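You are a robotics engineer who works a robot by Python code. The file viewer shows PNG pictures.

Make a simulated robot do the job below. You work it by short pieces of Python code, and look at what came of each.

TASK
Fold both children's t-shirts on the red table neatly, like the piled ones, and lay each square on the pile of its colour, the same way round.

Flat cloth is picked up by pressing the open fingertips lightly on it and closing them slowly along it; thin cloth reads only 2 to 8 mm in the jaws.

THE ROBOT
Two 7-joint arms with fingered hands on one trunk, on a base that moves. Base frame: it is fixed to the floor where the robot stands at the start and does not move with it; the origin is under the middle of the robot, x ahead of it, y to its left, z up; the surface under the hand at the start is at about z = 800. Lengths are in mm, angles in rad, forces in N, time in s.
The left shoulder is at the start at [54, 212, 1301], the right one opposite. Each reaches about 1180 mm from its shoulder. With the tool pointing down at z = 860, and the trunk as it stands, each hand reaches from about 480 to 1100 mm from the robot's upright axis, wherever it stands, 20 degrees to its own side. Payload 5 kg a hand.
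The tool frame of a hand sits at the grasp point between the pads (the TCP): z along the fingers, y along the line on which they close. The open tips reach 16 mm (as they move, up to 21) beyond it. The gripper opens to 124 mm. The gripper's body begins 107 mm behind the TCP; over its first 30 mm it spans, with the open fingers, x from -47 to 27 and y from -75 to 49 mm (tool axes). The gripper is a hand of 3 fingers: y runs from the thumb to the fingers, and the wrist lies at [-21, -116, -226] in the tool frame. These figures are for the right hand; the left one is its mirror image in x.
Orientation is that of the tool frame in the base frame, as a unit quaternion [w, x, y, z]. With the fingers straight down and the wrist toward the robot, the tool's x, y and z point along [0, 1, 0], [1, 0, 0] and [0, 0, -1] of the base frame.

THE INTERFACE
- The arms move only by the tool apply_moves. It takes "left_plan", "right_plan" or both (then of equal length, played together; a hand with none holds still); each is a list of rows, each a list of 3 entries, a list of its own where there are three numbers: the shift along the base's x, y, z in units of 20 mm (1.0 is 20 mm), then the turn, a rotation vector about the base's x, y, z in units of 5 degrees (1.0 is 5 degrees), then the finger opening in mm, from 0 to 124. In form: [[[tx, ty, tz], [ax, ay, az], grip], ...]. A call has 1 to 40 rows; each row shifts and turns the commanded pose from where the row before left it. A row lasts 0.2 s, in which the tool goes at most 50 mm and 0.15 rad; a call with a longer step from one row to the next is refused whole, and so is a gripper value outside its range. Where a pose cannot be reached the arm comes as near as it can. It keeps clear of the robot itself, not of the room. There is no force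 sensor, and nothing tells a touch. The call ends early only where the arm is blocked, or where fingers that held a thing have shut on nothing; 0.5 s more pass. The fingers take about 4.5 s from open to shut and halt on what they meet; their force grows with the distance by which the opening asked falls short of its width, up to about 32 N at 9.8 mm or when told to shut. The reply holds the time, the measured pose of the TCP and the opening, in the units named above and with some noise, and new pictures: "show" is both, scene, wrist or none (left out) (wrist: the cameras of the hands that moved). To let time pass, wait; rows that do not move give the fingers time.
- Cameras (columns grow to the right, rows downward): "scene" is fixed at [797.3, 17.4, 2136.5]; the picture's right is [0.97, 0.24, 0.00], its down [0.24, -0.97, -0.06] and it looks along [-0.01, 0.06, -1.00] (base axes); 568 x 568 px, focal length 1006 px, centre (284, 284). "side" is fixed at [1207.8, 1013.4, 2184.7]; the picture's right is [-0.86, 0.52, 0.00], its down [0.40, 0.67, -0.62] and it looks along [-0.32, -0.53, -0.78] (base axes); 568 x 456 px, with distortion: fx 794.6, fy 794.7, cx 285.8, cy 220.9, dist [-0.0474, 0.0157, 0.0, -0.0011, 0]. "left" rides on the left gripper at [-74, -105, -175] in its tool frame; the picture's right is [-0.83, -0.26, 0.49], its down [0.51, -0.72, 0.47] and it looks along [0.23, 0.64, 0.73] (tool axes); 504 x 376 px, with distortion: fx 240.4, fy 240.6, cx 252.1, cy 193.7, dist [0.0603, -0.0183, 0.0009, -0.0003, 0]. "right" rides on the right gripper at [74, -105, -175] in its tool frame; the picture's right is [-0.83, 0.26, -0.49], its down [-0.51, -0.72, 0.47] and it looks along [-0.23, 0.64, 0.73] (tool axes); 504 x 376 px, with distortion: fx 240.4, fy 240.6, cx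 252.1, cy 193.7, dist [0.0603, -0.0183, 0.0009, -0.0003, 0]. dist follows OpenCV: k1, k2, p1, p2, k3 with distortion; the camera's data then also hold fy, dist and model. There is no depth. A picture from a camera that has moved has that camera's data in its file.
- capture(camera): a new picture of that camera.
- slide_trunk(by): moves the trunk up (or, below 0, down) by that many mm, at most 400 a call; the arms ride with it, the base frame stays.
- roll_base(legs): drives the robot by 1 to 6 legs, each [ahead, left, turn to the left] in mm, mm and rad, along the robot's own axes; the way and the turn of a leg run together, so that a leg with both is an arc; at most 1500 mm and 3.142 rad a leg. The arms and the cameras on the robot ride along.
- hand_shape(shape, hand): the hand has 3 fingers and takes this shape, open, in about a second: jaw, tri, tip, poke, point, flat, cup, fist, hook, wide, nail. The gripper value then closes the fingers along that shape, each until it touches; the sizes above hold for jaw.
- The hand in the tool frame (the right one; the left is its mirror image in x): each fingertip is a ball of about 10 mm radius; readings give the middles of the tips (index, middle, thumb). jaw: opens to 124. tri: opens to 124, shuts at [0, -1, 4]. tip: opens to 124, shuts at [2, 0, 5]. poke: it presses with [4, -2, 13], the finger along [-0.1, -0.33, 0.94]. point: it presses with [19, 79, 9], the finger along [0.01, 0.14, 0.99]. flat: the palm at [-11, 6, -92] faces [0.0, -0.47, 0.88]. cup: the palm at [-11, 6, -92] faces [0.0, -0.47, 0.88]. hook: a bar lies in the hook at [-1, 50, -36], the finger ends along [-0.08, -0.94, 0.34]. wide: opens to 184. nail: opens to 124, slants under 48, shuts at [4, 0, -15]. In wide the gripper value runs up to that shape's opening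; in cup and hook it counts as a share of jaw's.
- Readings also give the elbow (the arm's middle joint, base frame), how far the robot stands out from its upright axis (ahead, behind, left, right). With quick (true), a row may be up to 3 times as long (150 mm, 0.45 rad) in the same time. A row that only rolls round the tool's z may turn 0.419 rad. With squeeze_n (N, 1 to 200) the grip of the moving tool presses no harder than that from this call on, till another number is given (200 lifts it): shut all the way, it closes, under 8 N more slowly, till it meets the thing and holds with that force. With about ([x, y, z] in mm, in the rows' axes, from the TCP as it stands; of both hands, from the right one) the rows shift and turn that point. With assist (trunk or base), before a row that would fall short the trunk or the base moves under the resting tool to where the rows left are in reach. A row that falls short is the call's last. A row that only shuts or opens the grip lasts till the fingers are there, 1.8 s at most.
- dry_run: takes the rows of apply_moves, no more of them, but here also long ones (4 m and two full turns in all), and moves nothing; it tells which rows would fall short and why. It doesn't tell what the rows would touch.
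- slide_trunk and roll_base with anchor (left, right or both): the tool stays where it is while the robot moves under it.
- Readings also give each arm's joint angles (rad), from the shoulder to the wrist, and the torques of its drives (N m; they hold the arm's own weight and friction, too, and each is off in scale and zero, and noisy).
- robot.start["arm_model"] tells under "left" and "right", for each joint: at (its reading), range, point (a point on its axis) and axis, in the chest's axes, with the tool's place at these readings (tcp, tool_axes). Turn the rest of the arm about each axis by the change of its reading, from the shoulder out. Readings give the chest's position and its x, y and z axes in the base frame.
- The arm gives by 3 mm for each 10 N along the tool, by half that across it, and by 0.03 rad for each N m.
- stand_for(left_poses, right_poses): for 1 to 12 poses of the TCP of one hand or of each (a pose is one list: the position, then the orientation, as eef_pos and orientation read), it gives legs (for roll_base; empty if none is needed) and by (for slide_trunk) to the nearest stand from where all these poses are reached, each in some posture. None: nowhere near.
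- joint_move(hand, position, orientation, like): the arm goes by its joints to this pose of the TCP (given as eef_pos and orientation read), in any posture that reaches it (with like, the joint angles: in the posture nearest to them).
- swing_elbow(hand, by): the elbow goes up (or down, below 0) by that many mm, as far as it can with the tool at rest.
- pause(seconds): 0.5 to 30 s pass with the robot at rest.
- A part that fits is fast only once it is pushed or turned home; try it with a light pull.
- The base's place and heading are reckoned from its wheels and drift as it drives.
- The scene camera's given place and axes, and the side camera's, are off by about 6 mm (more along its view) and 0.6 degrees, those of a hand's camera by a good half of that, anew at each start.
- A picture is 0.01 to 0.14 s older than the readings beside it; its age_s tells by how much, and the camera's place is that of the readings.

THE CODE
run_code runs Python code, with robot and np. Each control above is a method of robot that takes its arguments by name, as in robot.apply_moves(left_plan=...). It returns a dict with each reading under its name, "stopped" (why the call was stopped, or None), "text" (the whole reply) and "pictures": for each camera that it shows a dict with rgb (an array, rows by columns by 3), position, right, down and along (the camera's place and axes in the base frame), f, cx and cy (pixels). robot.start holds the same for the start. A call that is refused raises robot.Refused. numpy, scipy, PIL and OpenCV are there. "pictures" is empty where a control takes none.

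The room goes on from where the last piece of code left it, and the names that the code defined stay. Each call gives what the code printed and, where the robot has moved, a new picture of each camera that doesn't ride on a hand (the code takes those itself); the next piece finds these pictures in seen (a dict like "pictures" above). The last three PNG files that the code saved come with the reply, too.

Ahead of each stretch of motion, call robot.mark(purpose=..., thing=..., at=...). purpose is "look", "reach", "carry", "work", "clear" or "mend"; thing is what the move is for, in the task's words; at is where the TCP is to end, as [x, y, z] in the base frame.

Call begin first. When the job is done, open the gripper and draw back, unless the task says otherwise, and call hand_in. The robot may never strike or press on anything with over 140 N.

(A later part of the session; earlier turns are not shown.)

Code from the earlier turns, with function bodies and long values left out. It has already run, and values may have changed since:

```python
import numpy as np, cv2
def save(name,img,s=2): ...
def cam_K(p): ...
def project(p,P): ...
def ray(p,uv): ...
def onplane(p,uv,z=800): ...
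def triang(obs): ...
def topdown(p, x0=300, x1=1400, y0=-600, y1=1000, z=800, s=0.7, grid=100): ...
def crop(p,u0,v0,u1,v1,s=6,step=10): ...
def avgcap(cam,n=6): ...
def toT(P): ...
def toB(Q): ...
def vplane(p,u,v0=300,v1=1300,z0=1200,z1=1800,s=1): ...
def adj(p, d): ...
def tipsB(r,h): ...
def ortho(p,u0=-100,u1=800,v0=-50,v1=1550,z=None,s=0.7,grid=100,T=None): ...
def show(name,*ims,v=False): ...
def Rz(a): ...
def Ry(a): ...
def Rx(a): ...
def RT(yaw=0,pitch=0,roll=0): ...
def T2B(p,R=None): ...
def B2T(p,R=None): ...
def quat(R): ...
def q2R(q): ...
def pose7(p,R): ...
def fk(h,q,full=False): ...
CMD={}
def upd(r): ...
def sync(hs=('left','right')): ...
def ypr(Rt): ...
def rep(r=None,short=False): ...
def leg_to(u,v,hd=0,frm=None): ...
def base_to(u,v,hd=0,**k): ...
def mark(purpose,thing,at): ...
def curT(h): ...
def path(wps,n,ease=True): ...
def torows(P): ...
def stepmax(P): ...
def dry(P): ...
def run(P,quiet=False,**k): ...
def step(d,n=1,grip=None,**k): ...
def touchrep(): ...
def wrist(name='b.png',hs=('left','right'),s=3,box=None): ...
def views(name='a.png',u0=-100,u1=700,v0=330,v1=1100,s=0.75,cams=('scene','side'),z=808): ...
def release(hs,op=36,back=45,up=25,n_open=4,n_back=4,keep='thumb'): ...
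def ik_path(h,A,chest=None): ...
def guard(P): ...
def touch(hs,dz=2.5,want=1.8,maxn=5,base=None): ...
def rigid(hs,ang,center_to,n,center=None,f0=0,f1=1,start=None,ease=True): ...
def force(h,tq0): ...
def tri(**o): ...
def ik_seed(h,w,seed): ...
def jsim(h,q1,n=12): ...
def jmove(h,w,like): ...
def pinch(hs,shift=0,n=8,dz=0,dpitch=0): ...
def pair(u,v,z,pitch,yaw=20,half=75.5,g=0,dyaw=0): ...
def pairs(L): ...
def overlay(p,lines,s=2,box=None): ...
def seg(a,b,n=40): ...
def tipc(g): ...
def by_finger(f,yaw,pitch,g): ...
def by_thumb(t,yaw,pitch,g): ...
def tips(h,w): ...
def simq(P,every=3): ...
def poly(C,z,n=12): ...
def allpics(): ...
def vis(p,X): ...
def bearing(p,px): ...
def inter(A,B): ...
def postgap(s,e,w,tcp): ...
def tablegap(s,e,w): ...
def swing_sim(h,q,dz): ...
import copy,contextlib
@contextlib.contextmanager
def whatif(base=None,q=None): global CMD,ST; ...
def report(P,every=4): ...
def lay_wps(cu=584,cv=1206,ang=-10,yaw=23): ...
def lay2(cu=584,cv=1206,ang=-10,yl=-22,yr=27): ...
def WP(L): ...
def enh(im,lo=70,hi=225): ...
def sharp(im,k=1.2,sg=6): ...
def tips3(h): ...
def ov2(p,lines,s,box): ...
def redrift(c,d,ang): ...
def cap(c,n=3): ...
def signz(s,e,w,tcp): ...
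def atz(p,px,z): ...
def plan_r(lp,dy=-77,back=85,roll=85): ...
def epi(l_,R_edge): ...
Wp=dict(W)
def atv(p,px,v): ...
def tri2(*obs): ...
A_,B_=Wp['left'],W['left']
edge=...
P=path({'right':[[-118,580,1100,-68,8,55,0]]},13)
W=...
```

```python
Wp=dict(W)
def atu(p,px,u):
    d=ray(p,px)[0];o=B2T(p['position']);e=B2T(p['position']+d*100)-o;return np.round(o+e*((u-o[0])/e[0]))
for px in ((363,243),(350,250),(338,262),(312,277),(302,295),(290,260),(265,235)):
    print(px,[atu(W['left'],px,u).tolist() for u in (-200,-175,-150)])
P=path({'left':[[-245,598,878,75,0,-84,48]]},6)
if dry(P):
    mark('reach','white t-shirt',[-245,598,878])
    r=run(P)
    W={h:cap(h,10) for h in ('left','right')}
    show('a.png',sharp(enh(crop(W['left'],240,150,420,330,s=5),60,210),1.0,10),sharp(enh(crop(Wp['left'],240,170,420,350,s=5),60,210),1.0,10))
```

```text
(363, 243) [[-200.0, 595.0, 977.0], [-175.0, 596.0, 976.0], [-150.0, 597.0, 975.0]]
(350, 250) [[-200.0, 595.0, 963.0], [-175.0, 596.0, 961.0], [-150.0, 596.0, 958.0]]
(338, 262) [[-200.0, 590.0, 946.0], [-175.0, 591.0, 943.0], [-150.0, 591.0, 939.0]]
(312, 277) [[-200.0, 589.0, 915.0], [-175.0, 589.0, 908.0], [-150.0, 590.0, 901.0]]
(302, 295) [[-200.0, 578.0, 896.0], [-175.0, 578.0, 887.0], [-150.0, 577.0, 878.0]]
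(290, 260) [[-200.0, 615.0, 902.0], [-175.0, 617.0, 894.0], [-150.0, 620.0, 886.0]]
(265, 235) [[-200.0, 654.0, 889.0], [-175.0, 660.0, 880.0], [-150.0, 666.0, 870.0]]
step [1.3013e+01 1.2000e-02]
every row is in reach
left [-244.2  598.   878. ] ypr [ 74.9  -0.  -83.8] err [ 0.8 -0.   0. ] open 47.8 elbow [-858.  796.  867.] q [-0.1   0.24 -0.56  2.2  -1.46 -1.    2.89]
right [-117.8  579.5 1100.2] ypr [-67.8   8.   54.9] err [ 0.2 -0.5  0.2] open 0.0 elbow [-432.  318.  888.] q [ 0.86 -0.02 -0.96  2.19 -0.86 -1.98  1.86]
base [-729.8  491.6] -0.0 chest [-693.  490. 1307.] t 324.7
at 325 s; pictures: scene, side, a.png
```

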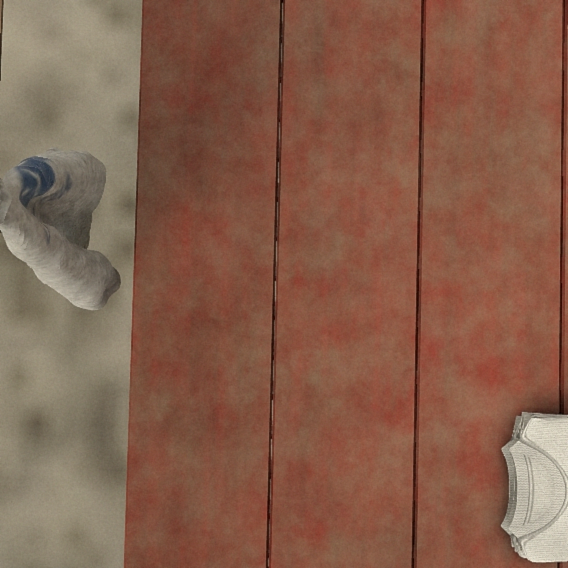

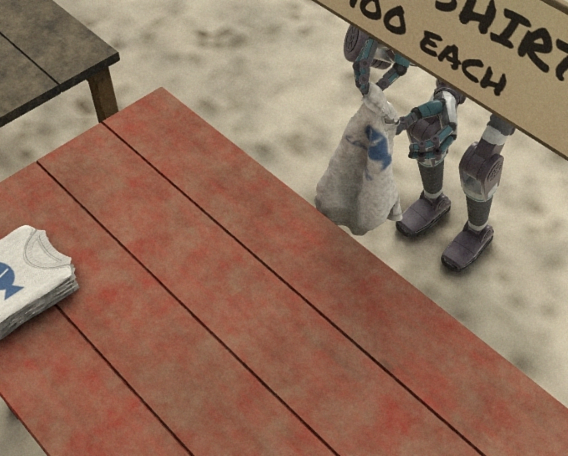

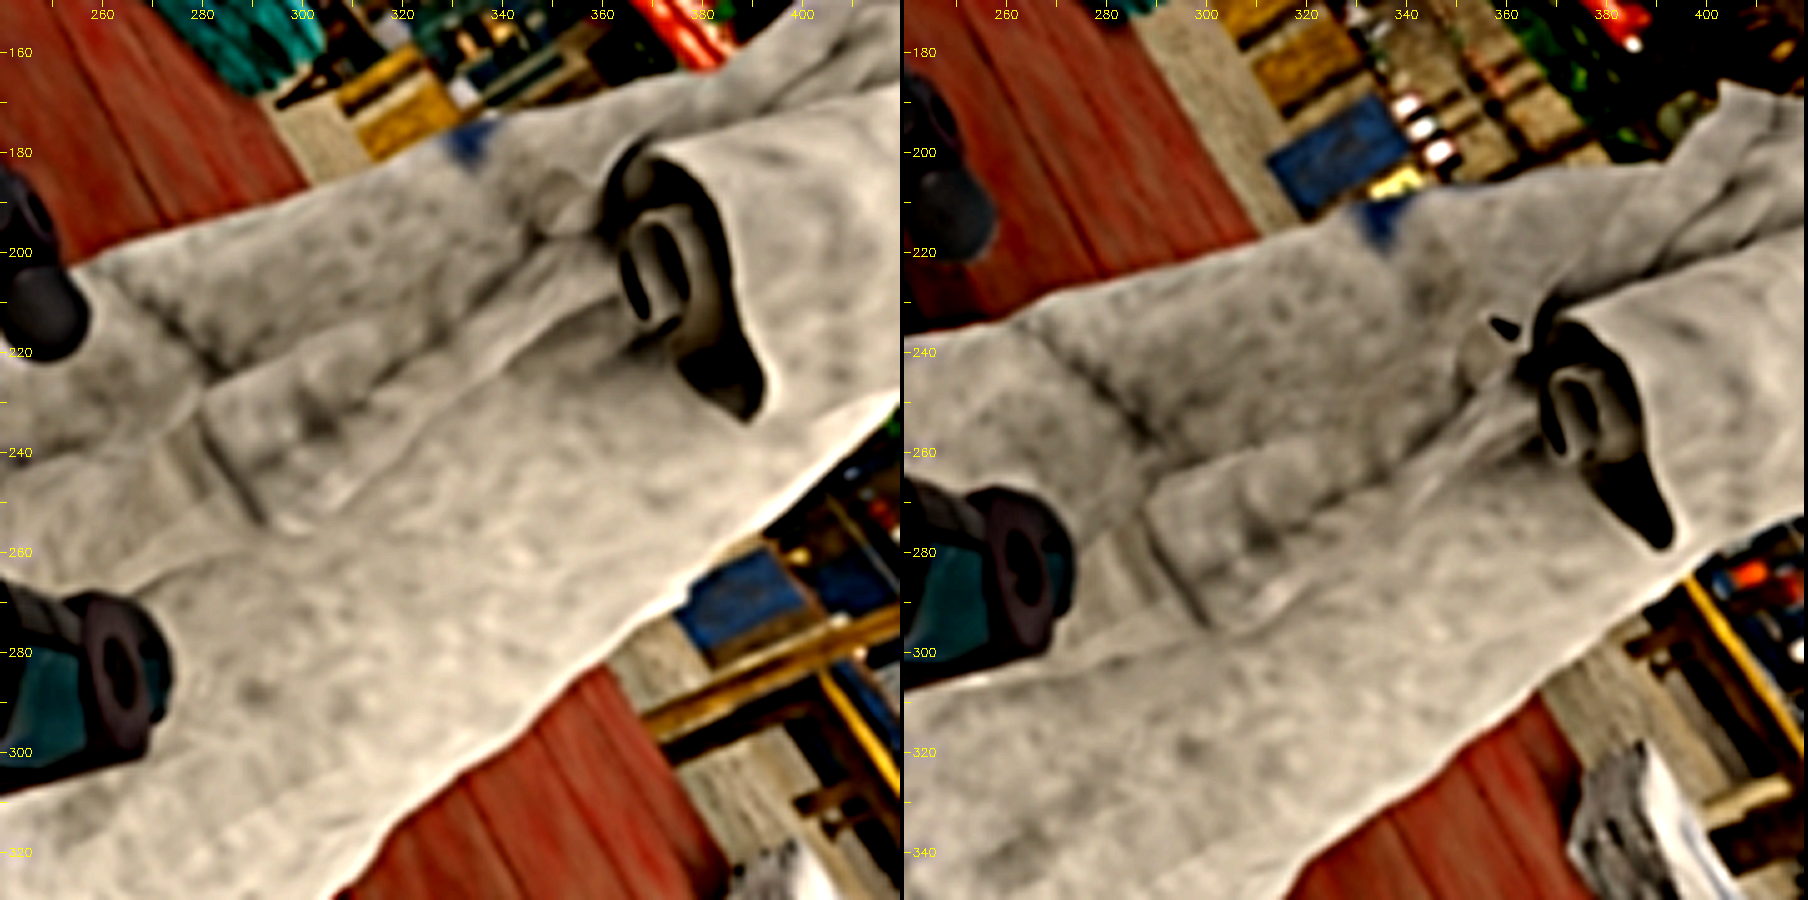

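```python
A_,B_=Wp['left'],W['left']
for nm,a,b in (('sleeve seam end',(300,295),(292,254)),('sleeve seam top',(289,276),(281,234)),('dark dot',(311,277),(303,234)),('seam pt',(326,269),(319,224)),('seam pt2',(343,257),(337,209)),('collar',(350,249),(346,198)),('sleeve seam mid',(286,256),(282,221)),('sl seam far',(279,247),(273,214)),('back panel dot',(296,320),(291,288)),('R sleeve corner',(391,279),(389,233))):
    print(nm,tri2((A_,a),(B_,b)))
print(np.round(tips3('left'),1),np.round(B2T(B_['position'])))
```

```text
sleeve seam end (array([-182.3,  578.7,  887.5]), array([0.2, 0.2]))
sleeve seam top (array([-188. ,  601.4,  888.5]), array([0.5, 0.5]))
dark dot (array([-185.7,  589.8,  909.6]), array([0.2, 0.2]))
seam pt (array([-187.1,  589.9,  929.2]), array([0.1, 0.1]))
seam pt2 (array([-191.1,  592.5,  952.1]), array([0.2, 0.2]))
collar (array([-197.6,  595.7,  964. ]), array([0.6, 0.6]))
sleeve seam mid (array([-141. ,  627.8,  881.8]), array([1.2, 1.2]))
sl seam far (array([-134.4,  644.5,  874.9]), array([0.4, 0.4]))
back panel dot (array([-131.9,  553.4,  849.1]), array([0.7, 0.7]))
R sleeve corner (array([-167. ,  554.1,  977.5]), array([0.8, 0.8]))
[[-230.   628.4  885. ]
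 [-232.8  629.2  862. ]
 [-250.1  563.8  877.8]] [-431.  537.  969.]
at 325 s; pictures: none, as the robot has not moved
```

```python
P=path({'left':[[-205,595,895,77,0,-85,50],[-157,594,898,78,0,-85,50]]},7)
if dry(P):
    mark('reach','white t-shirt',[-157,594,898])
    r=run(P)
    Wp=dict(W);W={h:cap(h,10) for h in ('left','right')}
    show('a.png',sharp(enh(crop(W['left'],180,140,400,340,s=5),40,210),1.0,10))
```

```text
step [1.7348e+01 1.6000e-02]
left hand would fall short: row 3, 4, 5, 6, 7 (row 3: the arm would meet the other arm; short by 15.0 mm and 0.017 rad; the last pose is in reach with the trunk moved by 50.0 mm; with assist the robot looks for a place from which the rows are in reach)
at 325 s; pictures: scene, side
```

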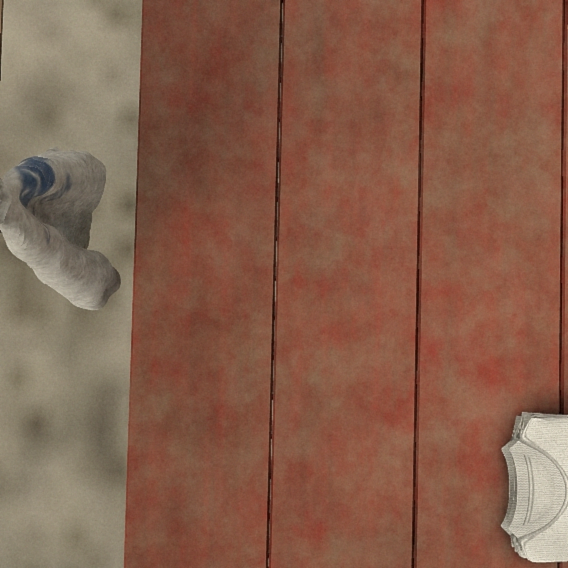

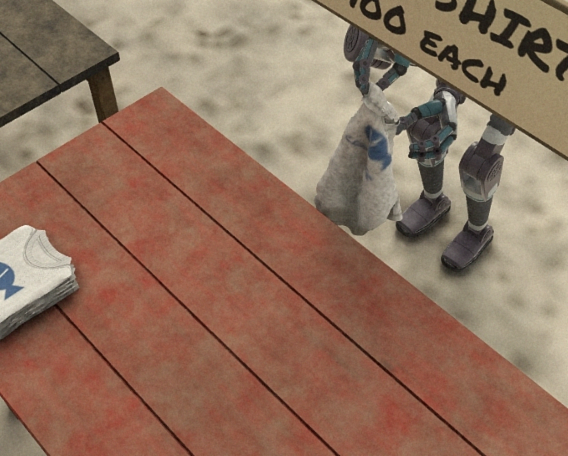

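```python
for yaw,roll,pit in ((78,-95,0),(75,-92,0),(72,-88,0),(76,-100,0)):
    P=path({'left':[[-205,595,893,yaw,pit,roll,50],[-157,594,898,yaw,pit,roll,50]]},8)
    print(yaw,roll);dry(P)
```

```text
78 -95
step [18.217  0.07 ]
left hand would fall short: row 3, 4, 7, 8 (row 3: joint 7 at its end (1 is at the shoulder); short by 12.0 mm and 0.07 rad; another posture of the arm reaches the last pose; with assist the robot looks for a place from which the rows are in reach)
75 -92
step [15.423  0.053]
left hand would fall short: row 3, 6, 7 (row 3: joint 7 at its end (1 is at the shoulder); short by 5.0 mm and 0.017 rad; the last pose is in reach with the trunk moved by 50.0 mm; with assist the robot looks for a place from which the rows are in reach)
72 -88
step [15.241  0.033]
left hand would fall short: row 5, 6, 7 (row 5: the arm would meet the other arm; short by 7.0 mm and 0.0 rad; the last pose is in reach with the trunk moved by 50.0 mm; with assist the robot looks for a place from which the rows are in reach)
76 -100
step [20.484  0.091]
left hand would fall short: row 3, 4 (row 3: joint 7 at its end (1 is at the shoulder); short by 11.0 mm and 0.087 rad; another posture of the arm reaches the last pose; with assist the robot looks for a place from which the rows are in reach)
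at 325 s; pictures: scene, side
```

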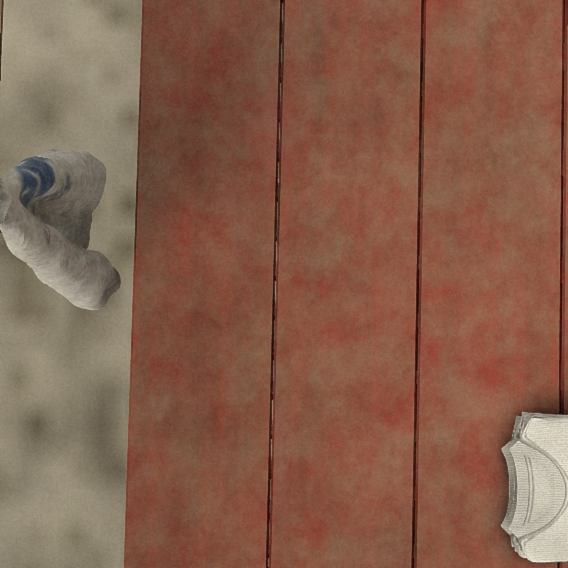

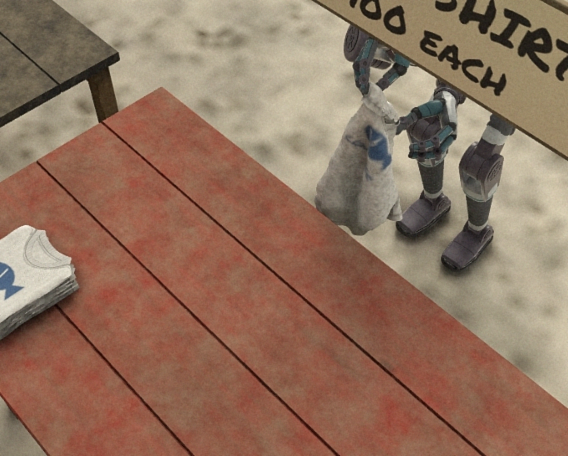

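```python
for yaw,roll,z in ((71,-90,893),(69,-88,895),(72,-88,888),(67,-87,897)):
    P=path({'left':[[-205,597,z-6,yaw,0,roll,50],[-156,594,z,yaw,0,roll,50]]},8)
    print(yaw,roll,z);dry(P)
```

```text
71 -90 893
step [15.091  0.049]
every row is in reach
69 -88 895
step [15.181  0.048]
every row is in reach
72 -88 888
step [14.948  0.034]
every row is in reach
67 -87 897
step [16.132  0.056]
every row is in reach
at 325 s; pictures: scene, side
```

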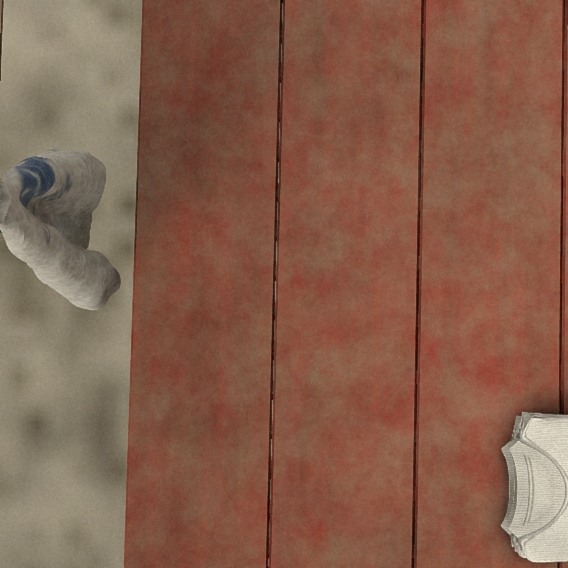

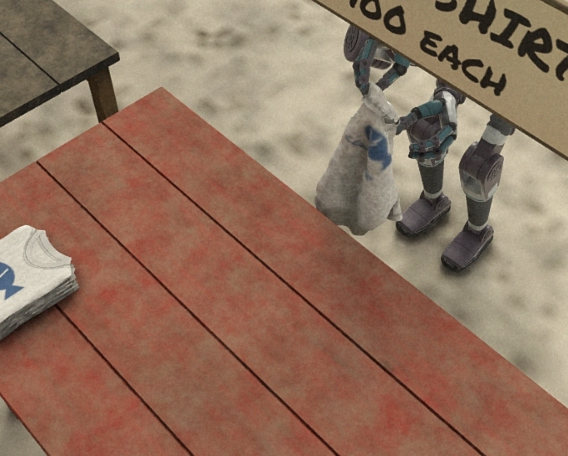

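```python
P=path({'left':[[-205,598,887,71,0,-90,54],[-155,596,893,71,0,-90,54]]},8)
if dry(P):
    mark('reach','white t-shirt',[-155,596,893])
    r=run(P)
    Wp=dict(W);W={h:cap(h,10) for h in ('left','right')}
    show('a.png',sharp(enh(crop(W['left'],180,140,400,340,s=5),40,210),1.0,10))
```

```text
step [15.248  0.049]
every row is in reach
left [-153.9  595.8  893.1] ypr [ 70.8  -0.2 -89.8] err [ 1.1 -0.2  0.1] open 52.6 elbow [-782.  791.  841.] q [ 0.07  0.22 -0.5   2.09 -1.39 -0.87  2.94]
right [-117.8  579.3 1100. ] ypr [-67.8   8.   54.9] err [ 0.2 -0.7  0. ] open 0.0 elbow [-432.  317.  888.] q [ 0.86 -0.02 -0.96  2.19 -0.86 -1.98  1.86]
base [-729.8  491.6] -0.0 chest [-693.  490. 1307.] t 326.9
at 327 s; pictures: scene, side, a.png
```

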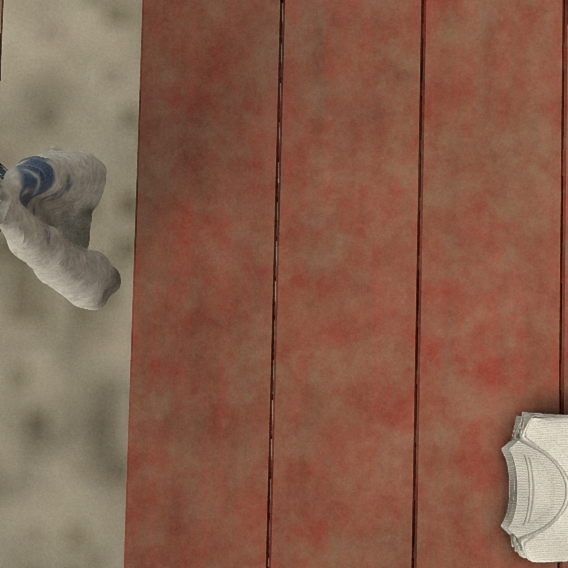

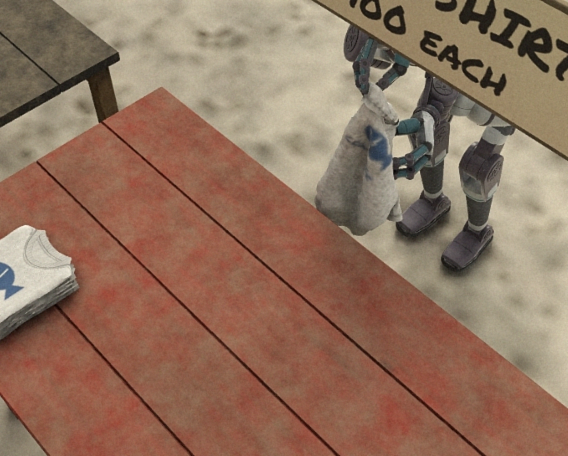

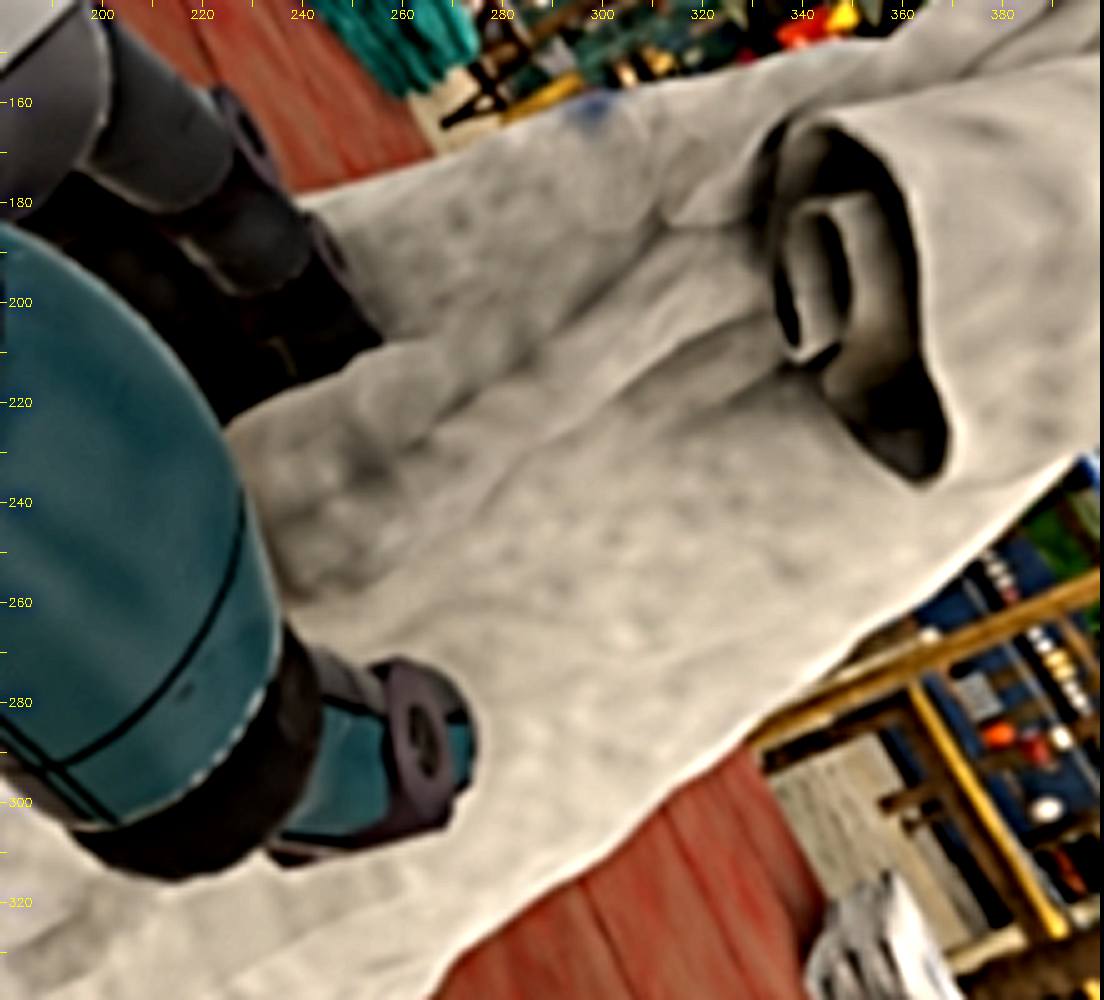

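```python
c=curT('left');A=[]
for g in np.linspace(54,0,12)[1:]:
    e=c.copy();e[6]=g;e[1]+=2*(1-g/54);A.append(e)
A+=[A[-1]]*2
r=run({'left':np.array(A)},quiet=True);touchrep()
W={h:cap(h,10) for h in ('left','right')}
show('a.png',sharp(enh(crop(W['left'],180,140,400,340,s=5),40,210),1.0,10))
```

```text
l cmd z 893.0 err [ 0.9 -0.3  0. ] op 4.0 tips [[-12.5, 12.2, 5.1], [15.0, 7.5, 1.4], [-1.9, -5.0, 1.3]] tq [ 4.  -1.2  1.5 17.9 -2.   0.6 -0.2]
r cmd z 1100.0 err [ 0.3 -0.7  0. ] op 0.0 tips [[6.5, 11.2, 5.5], [-15.0, 8.7, 4.1], [-1.3, -5.3, 2.5]] tq [ 27.2 -13.4   5.9  16.   -1.5   1.    0.1]
at 332 s; pictures: scene, side, a.png
```

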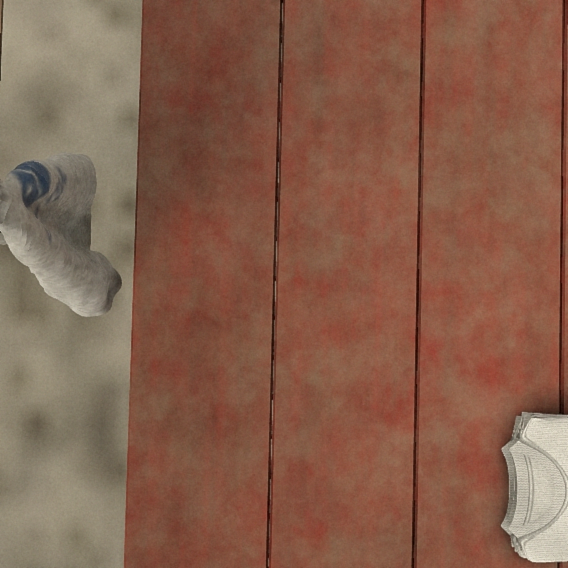

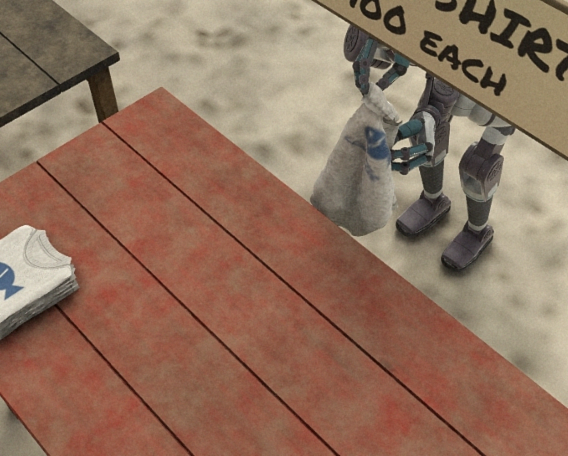

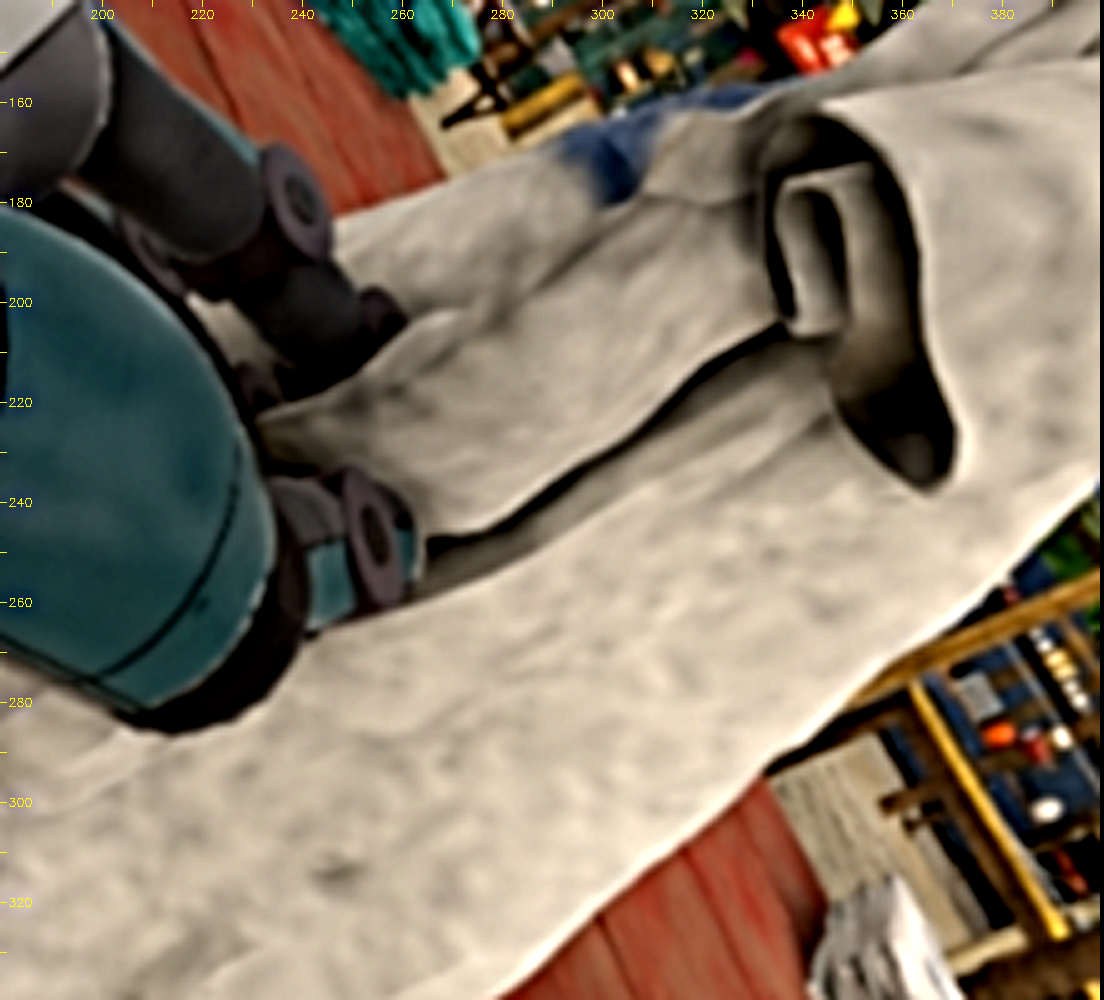

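```python
LV=525
wp={'right':[[-120,520,1088,-45,12,45,0],[-122,458,1048,-15,18,32,0],[-125,LV-116,985,8,22,18,0]],
    'left':[[-150,630,902,48,5,-75,0],[-138,648,942,18,14,-48,0],[-125,LV+116,985,-8,22,-18,0]]}
P=path(wp,20)
print(np.round(np.linalg.norm(P['left'][:,:3]-P['right'][:,:3],axis=1)))
report(P,10)
if dry(P):
    mark('work','white t-shirt',[-125,LV,985])
    r=run(P);touchrep()
    r=robot.pause(seconds=1.0);upd(r)
    W={h:cap(h,6) for h in ('left','right')};V={c:cap(c,4) for c in ('scene','side')}
    show('b.png',crop(W['left'],0,0,504,376,s=1.9,step=0),crop(W['right'],0,0,504,376,s=1.9,step=0))
    show('a.png',sharp(enh(crop(V['side'],240,20,460,250,s=4),40,220),1.0,8),crop(V['scene'],0,60,200,520,s=2))
```

```text
[211. 211. 213. 215. 217. 219. 219. 219. 219. 218. 218. 218. 219. 220.
 221. 223. 226. 229. 231. 232.]
right post gap 863 table gap 355 sign top -1 ikerr 0 min q4 2.20
   0 [-118.  577. 1100.  -67.    8.] q [ 0.86 -0.01 -0.96  2.2  -0.84 -1.98  1.85] el [-432.  313.  887.]
   10 [-122.  469. 1058.  -20.   17.] q [ 0.8   0.5  -0.67  2.44  0.03 -1.52  1.38] el [-469.   67.  921.]
   19 [-125.  409.  985.    8.   22.] q [ 0.76  0.84 -0.68  2.37  0.31 -1.06  1.04] el [-521.  -63. 1000.]
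left post gap 511 table gap 353 sign top -1 ikerr 0 min q4 2.10
   0 [-155.  600.  893.   70.    0.] q [ 0.07  0.24 -0.49  2.1  -1.37 -0.86  2.93] el [-784.  799.  843.]
   10 [-141.  647.  933.   24.   12.] q [ 0.47  1.09 -0.68  2.32 -0.21 -0.68  2.17] el [-620. 1114. 1062.]
   19 [-125.  641.  985.   -8.   22.] q [ 1.02  1.18 -1.    2.37  0.3  -0.81  1.35] el [-529. 1132. 1145.]
step [13.904  0.108]
every row is in reach
left [-124.   640.4  985.4] ypr [ -8.2  22.2 -17.7] err [ 1.  -0.6  0.4] open 3.0 elbow [-529. 1132. 1143.] q [ 1.02  1.18 -1.    2.37  0.3  -0.82  1.33]
right [-124.8  408.1  984.3] ypr [ 8.  22.1 17.9] err [ 0.2 -0.9 -0.7] open 0.0 elbow [-531.  -50.  980.] q [ 0.71  0.79 -0.62  2.37  0.33 -1.08  0.98]
base [-729.8  491.6] -0.0 chest [-693.  490. 1307.] t 336.4
l cmd z 985.0 err [ 1.  -0.6  0.4] op 3.0 tips [[-13.8, 11.5, 4.2], [14.8, 5.9, 1.9], [-1.9, -4.0, 1.0]] tq [16.4 22.8 18.9  6.9 -1.2  1.5  0.1]
r cmd z 985.0 err [ 0.2 -0.9 -0.7] op 0.0 tips [[6.5, 11.2, 5.5], [-15.6, 9.3, 4.4], [-1.3, -5.3, 2.5]] tq [24.9 18.5 14.5 15.4 -1.1  1.   0.1]
at 337 s; pictures: scene, side, b.png, a.png
```

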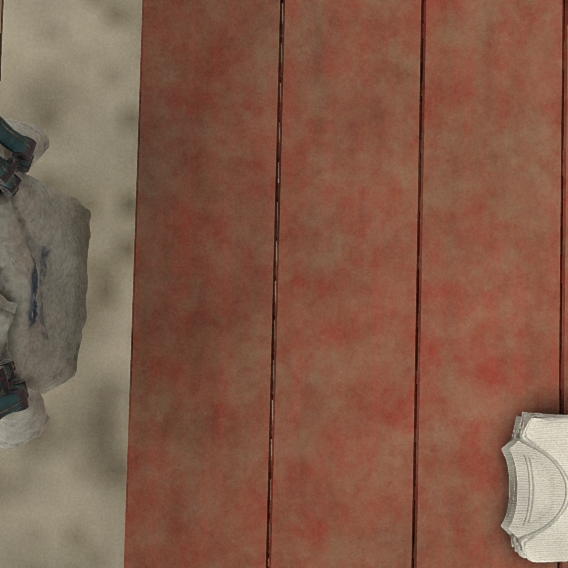

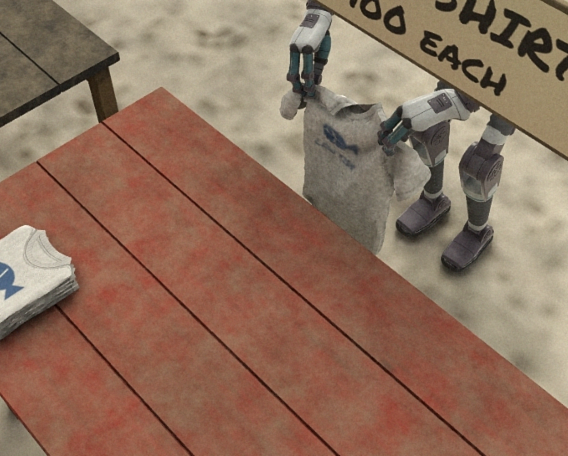

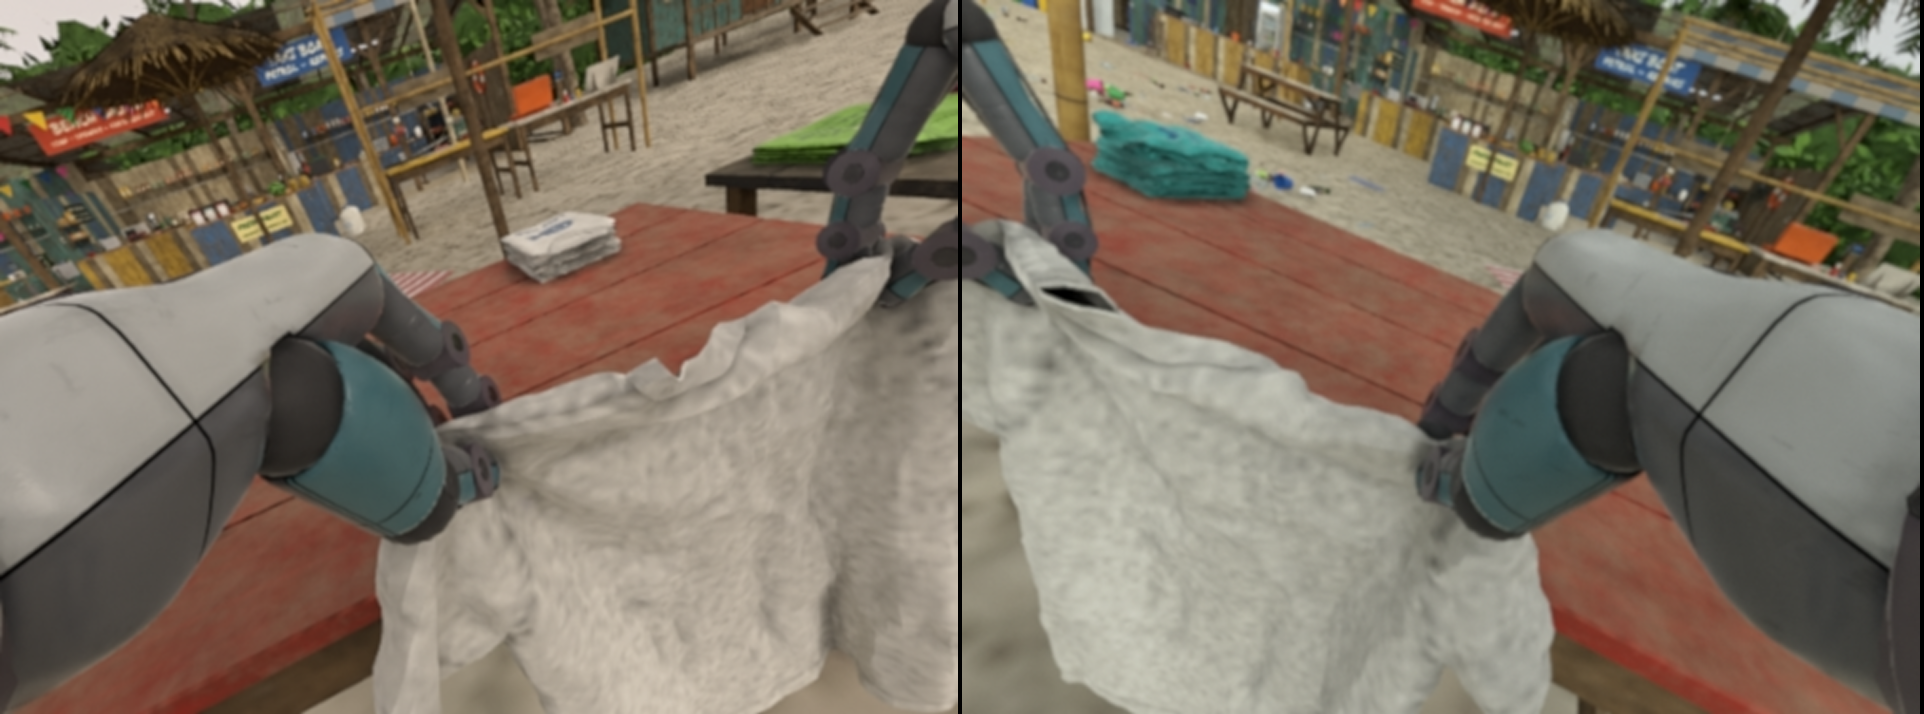

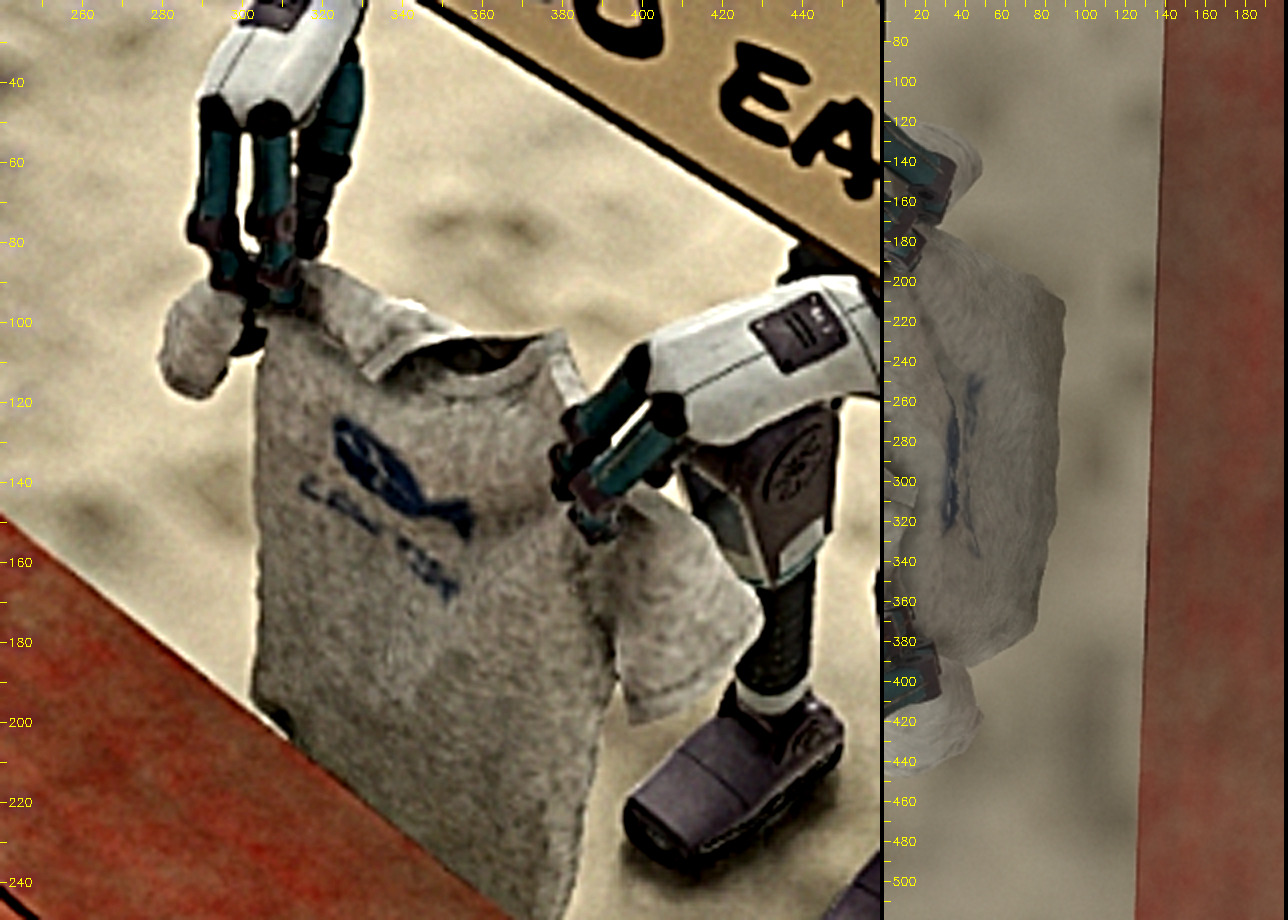

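```python
def sh(u,z,pitch,roll=12,half=115,yaw=6,g=0): return [u,LV+half,z,-yaw,pitch,-roll,g],[u,LV-half,z,yaw,pitch,roll,g]
P=path(WP([sh(-100,890,12,15),sh(-45,848,4)]),8)
report(P,7)
q1={h:ik_path(h,P[h])[-1][3] for h in P}
C_=copy.deepcopy(CMD)
for h in P: CMD[h]=T2B(P[h][-1][:3],RT(*P[h][-1][3:6]))
with whatif((-555,500,0),q1):
    P2=path(WP([sh(335,832,-10,6)]),10);report(P2,5)
CMD.update(C_)
if dry(P):
    mark('work','white t-shirt',[-45,LV,848])
    r=run(P);touchrep()
    W={h:cap(h,6) for h in ('left','right')};V={c:cap(c,4) for c in ('scene','side')}
    show('b.png',crop(W['left'],0,0,504,376,s=1.9,step=0),crop(W['right'],0,0,504,376,s=1.9,step=0))
```

```text
left post gap 502 table gap 249 sign top 981 ikerr 0 min q4 1.99
   0 [-125.  641.  977.   -8.   21.] q [ 1.01  1.17 -1.    2.36  0.3  -0.82  1.34] el [-529. 1130. 1140.]
   7 [-45. 640. 848.  -6.   4.] q [ 1.15  0.93 -1.14  1.99  0.57 -0.95  1.1 ] el [-444. 1066. 1089.]
   7 [-45. 640. 848.  -6.   4.] q [ 1.15  0.93 -1.14  1.99  0.57 -0.95  1.1 ] el [-444. 1066. 1089.]
right post gap 1058 table gap 249 sign top 981 ikerr 0 min q4 1.98
   0 [-125.  409.  977.    8.   21.] q [ 0.71  0.79 -0.62  2.36  0.32 -1.08  0.98] el [-531.  -47.  977.]
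   7 [-45. 410. 848.   6.   4.] q [ 0.86  0.64 -0.76  1.98  0.45 -1.2   0.86] el [-464.   13.  960.]
   7 [-45. 410. 848.   6.   4.] q [ 0.86  0.64 -0.76  1.98  0.45 -1.2   0.86] el [-464.   13.  960.]
left post gap 409 table gap 185 sign top 1185 ikerr 0 min q4 1.21
   0 [135. 649. 848.  -6.   4.] q [ 1.16  0.93 -1.14  1.98  0.58 -0.96  1.08] el [-265. 1072. 1089.]
   5 [260. 643. 838.  -6.  -5.] q [ 1.35  0.7  -1.19  1.55  0.85 -1.03  0.81] el [-168.  992. 1096.]
   9 [335. 640. 832.  -6. -10.] q [ 1.45  0.53 -1.21  1.21  0.97 -1.07  0.61] el [-113.  922. 1110.]
right post gap 1068 table gap 141 sign top 1126 ikerr 0 min q4 1.20
   0 [135. 419. 848.   6.   4.] q [ 0.87  0.63 -0.76  1.97  0.46 -1.2   0.85] el [-284.   24.  961.]
   5 [260. 413. 838.   6.  -5.] q [ 1.12  0.47 -0.8   1.54  0.62 -1.25  0.65] el [-184.   91.  996.]
   9 [335. 410. 832.   6. -10.] q [ 1.27  0.34 -0.83  1.2   0.68 -1.25  0.5 ] el [-125.  149. 1034.]
step [28.867  0.059]
every row is in reach
left [-44.  639.7 848.3] ypr [ -6.3   3.9 -11.8] err [ 1.  -0.3  0.3] open 3.0 elbow [-443. 1065. 1090.] q [ 1.15  0.93 -1.15  1.98  0.58 -0.95  1.09]
right [-45.1 408.9 848.6] ypr [ 6.3  3.9 12.1] err [-0.1 -1.1  0.6] open 0.0 elbow [-464.   12.  963.] q [ 0.86  0.64 -0.76  1.98  0.46 -1.19  0.85]
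base [-729.9  491.6] -0.0 chest [-693.  490. 1308.] t 339.5
l cmd z 848.0 err [ 1.  -0.3  0.3] op 3.0 tips [[-13.8, 11.5, 4.2], [14.8, 5.9, 1.9], [-1.9, -4.0, 1.0]] tq [24.  16.9 20.6  8.  -1.   1.4  0.2]
r cmd z 848.0 err [-0.1 -1.1  0.6] op 0.0 tips [[6.5, 11.2, 5.5], [-15.6, 9.3, 4.4], [-1.3, -5.3, 2.5]] tq [31.  13.2 15.6 17.4 -0.8  1.1  0.1]
at 340 s; pictures: scene, side, b.png
```

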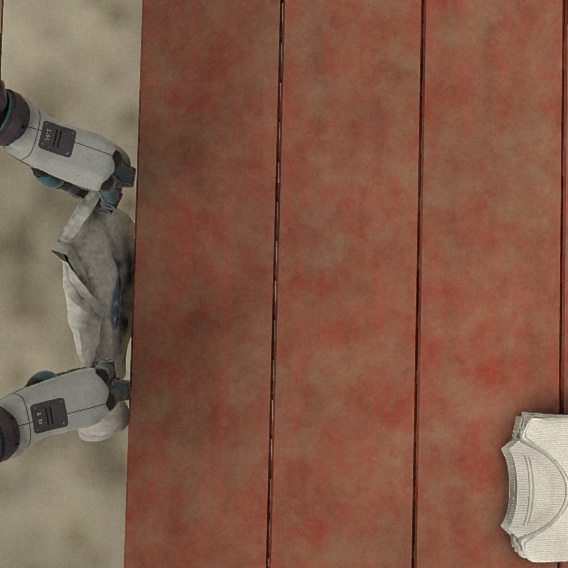

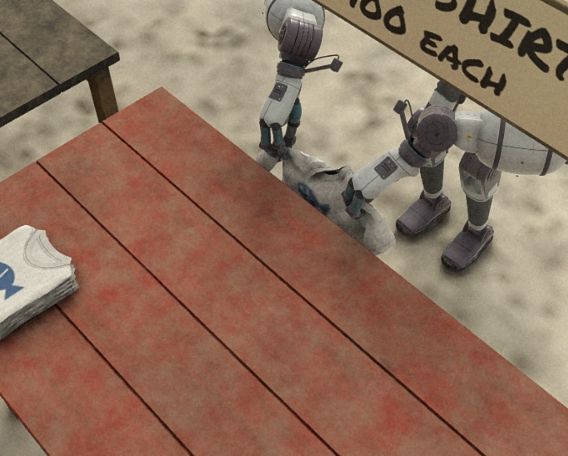

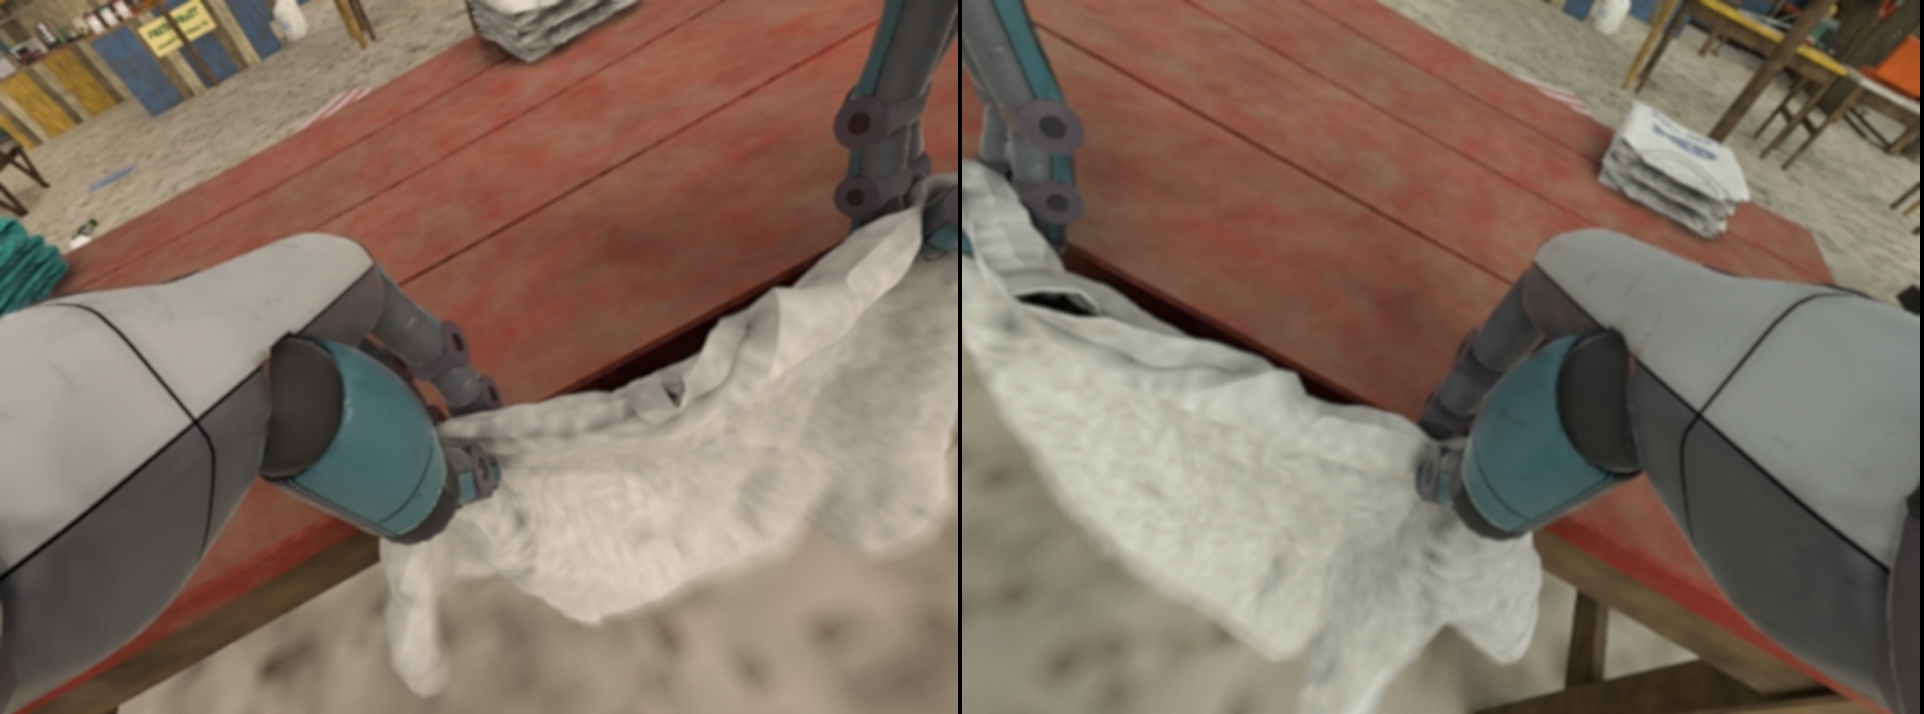

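```python
mark('work','white t-shirt',[290,LV,834])
r=base_to(-555,491.6,0)
cl,cr=curT('left'),curT('right');LV=(cl[1]+cr[1])/2
P=path(WP([sh(285,834,-8,7)]),9);report(P,0)
if not r['stopped'] and dry(P):
    r=run(P);touchrep()
    W={h:cap(h,4) for h in ('left','right')}
    V=views(u0=-150,u1=450,v0=220,v1=830,s=1.55,z=808)
```

```text
left [128.2 637.  849.1] ypr [ -6.3   4.1 -11.8] err [0. 0. 0.] open 3.0 elbow [-269. 1063. 1090.] q [ 1.15  0.93 -1.14  1.98  0.57 -0.95  1.09]
right [126.4 406.1 849.3] ypr [ 6.   4.1 11.9] err [0. 0. 0.] open 0.0 elbow [-292.   10.  963.] q [ 0.86  0.64 -0.76  1.98  0.45 -1.19  0.86]
base [-557.4  489.4] -0.3 chest [-522.  489. 1308.] t 342.4
left post gap 420 table gap 186 sign top 1175 ikerr 0 min q4 1.42
right post gap 1079 table gap 143 sign top 1128 ikerr 0 min q4 1.40
step [23.604  0.034]
every row is in reach
left [286.1 636.1 833.6] ypr [-6.  -8.3 -7.1] err [ 1.1 -0.5 -0.4] open 3.0 elbow [-148.  954. 1099.] q [ 1.39  0.63 -1.18  1.41  0.91 -1.07  0.71]
right [286.  406.1 833.2] ypr [ 6.1 -8.2  7.2] err [ 1.  -0.4 -0.8] open 0.0 elbow [-160.  109. 1011.] q [ 1.18  0.41 -0.82  1.39  0.65 -1.27  0.59]
base [-557.3  489.3] -0.3 chest [-521.  489. 1308.] t 344.8
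l cmd z 834.0 err [ 1.1 -0.5 -0.4] op 3.0 tips [[-13.8, 11.5, 4.2], [14.8, 5.9, 1.9], [-1.9, -4.0, 1.0]] tq [34.   8.7 21.1  6.8 -0.5  1.6  0.2]
r cmd z 834.0 err [ 1.  -0.4 -0.8] op 0.0 tips [[6.5, 11.2, 5.5], [-15.6, 9.3, 4.4], [-1.3, -5.3, 2.5]] tq [46.3  7.6 15.8 17.2 -0.6  0.9  0.1]
at 345 s; pictures: scene, side, a.png
```

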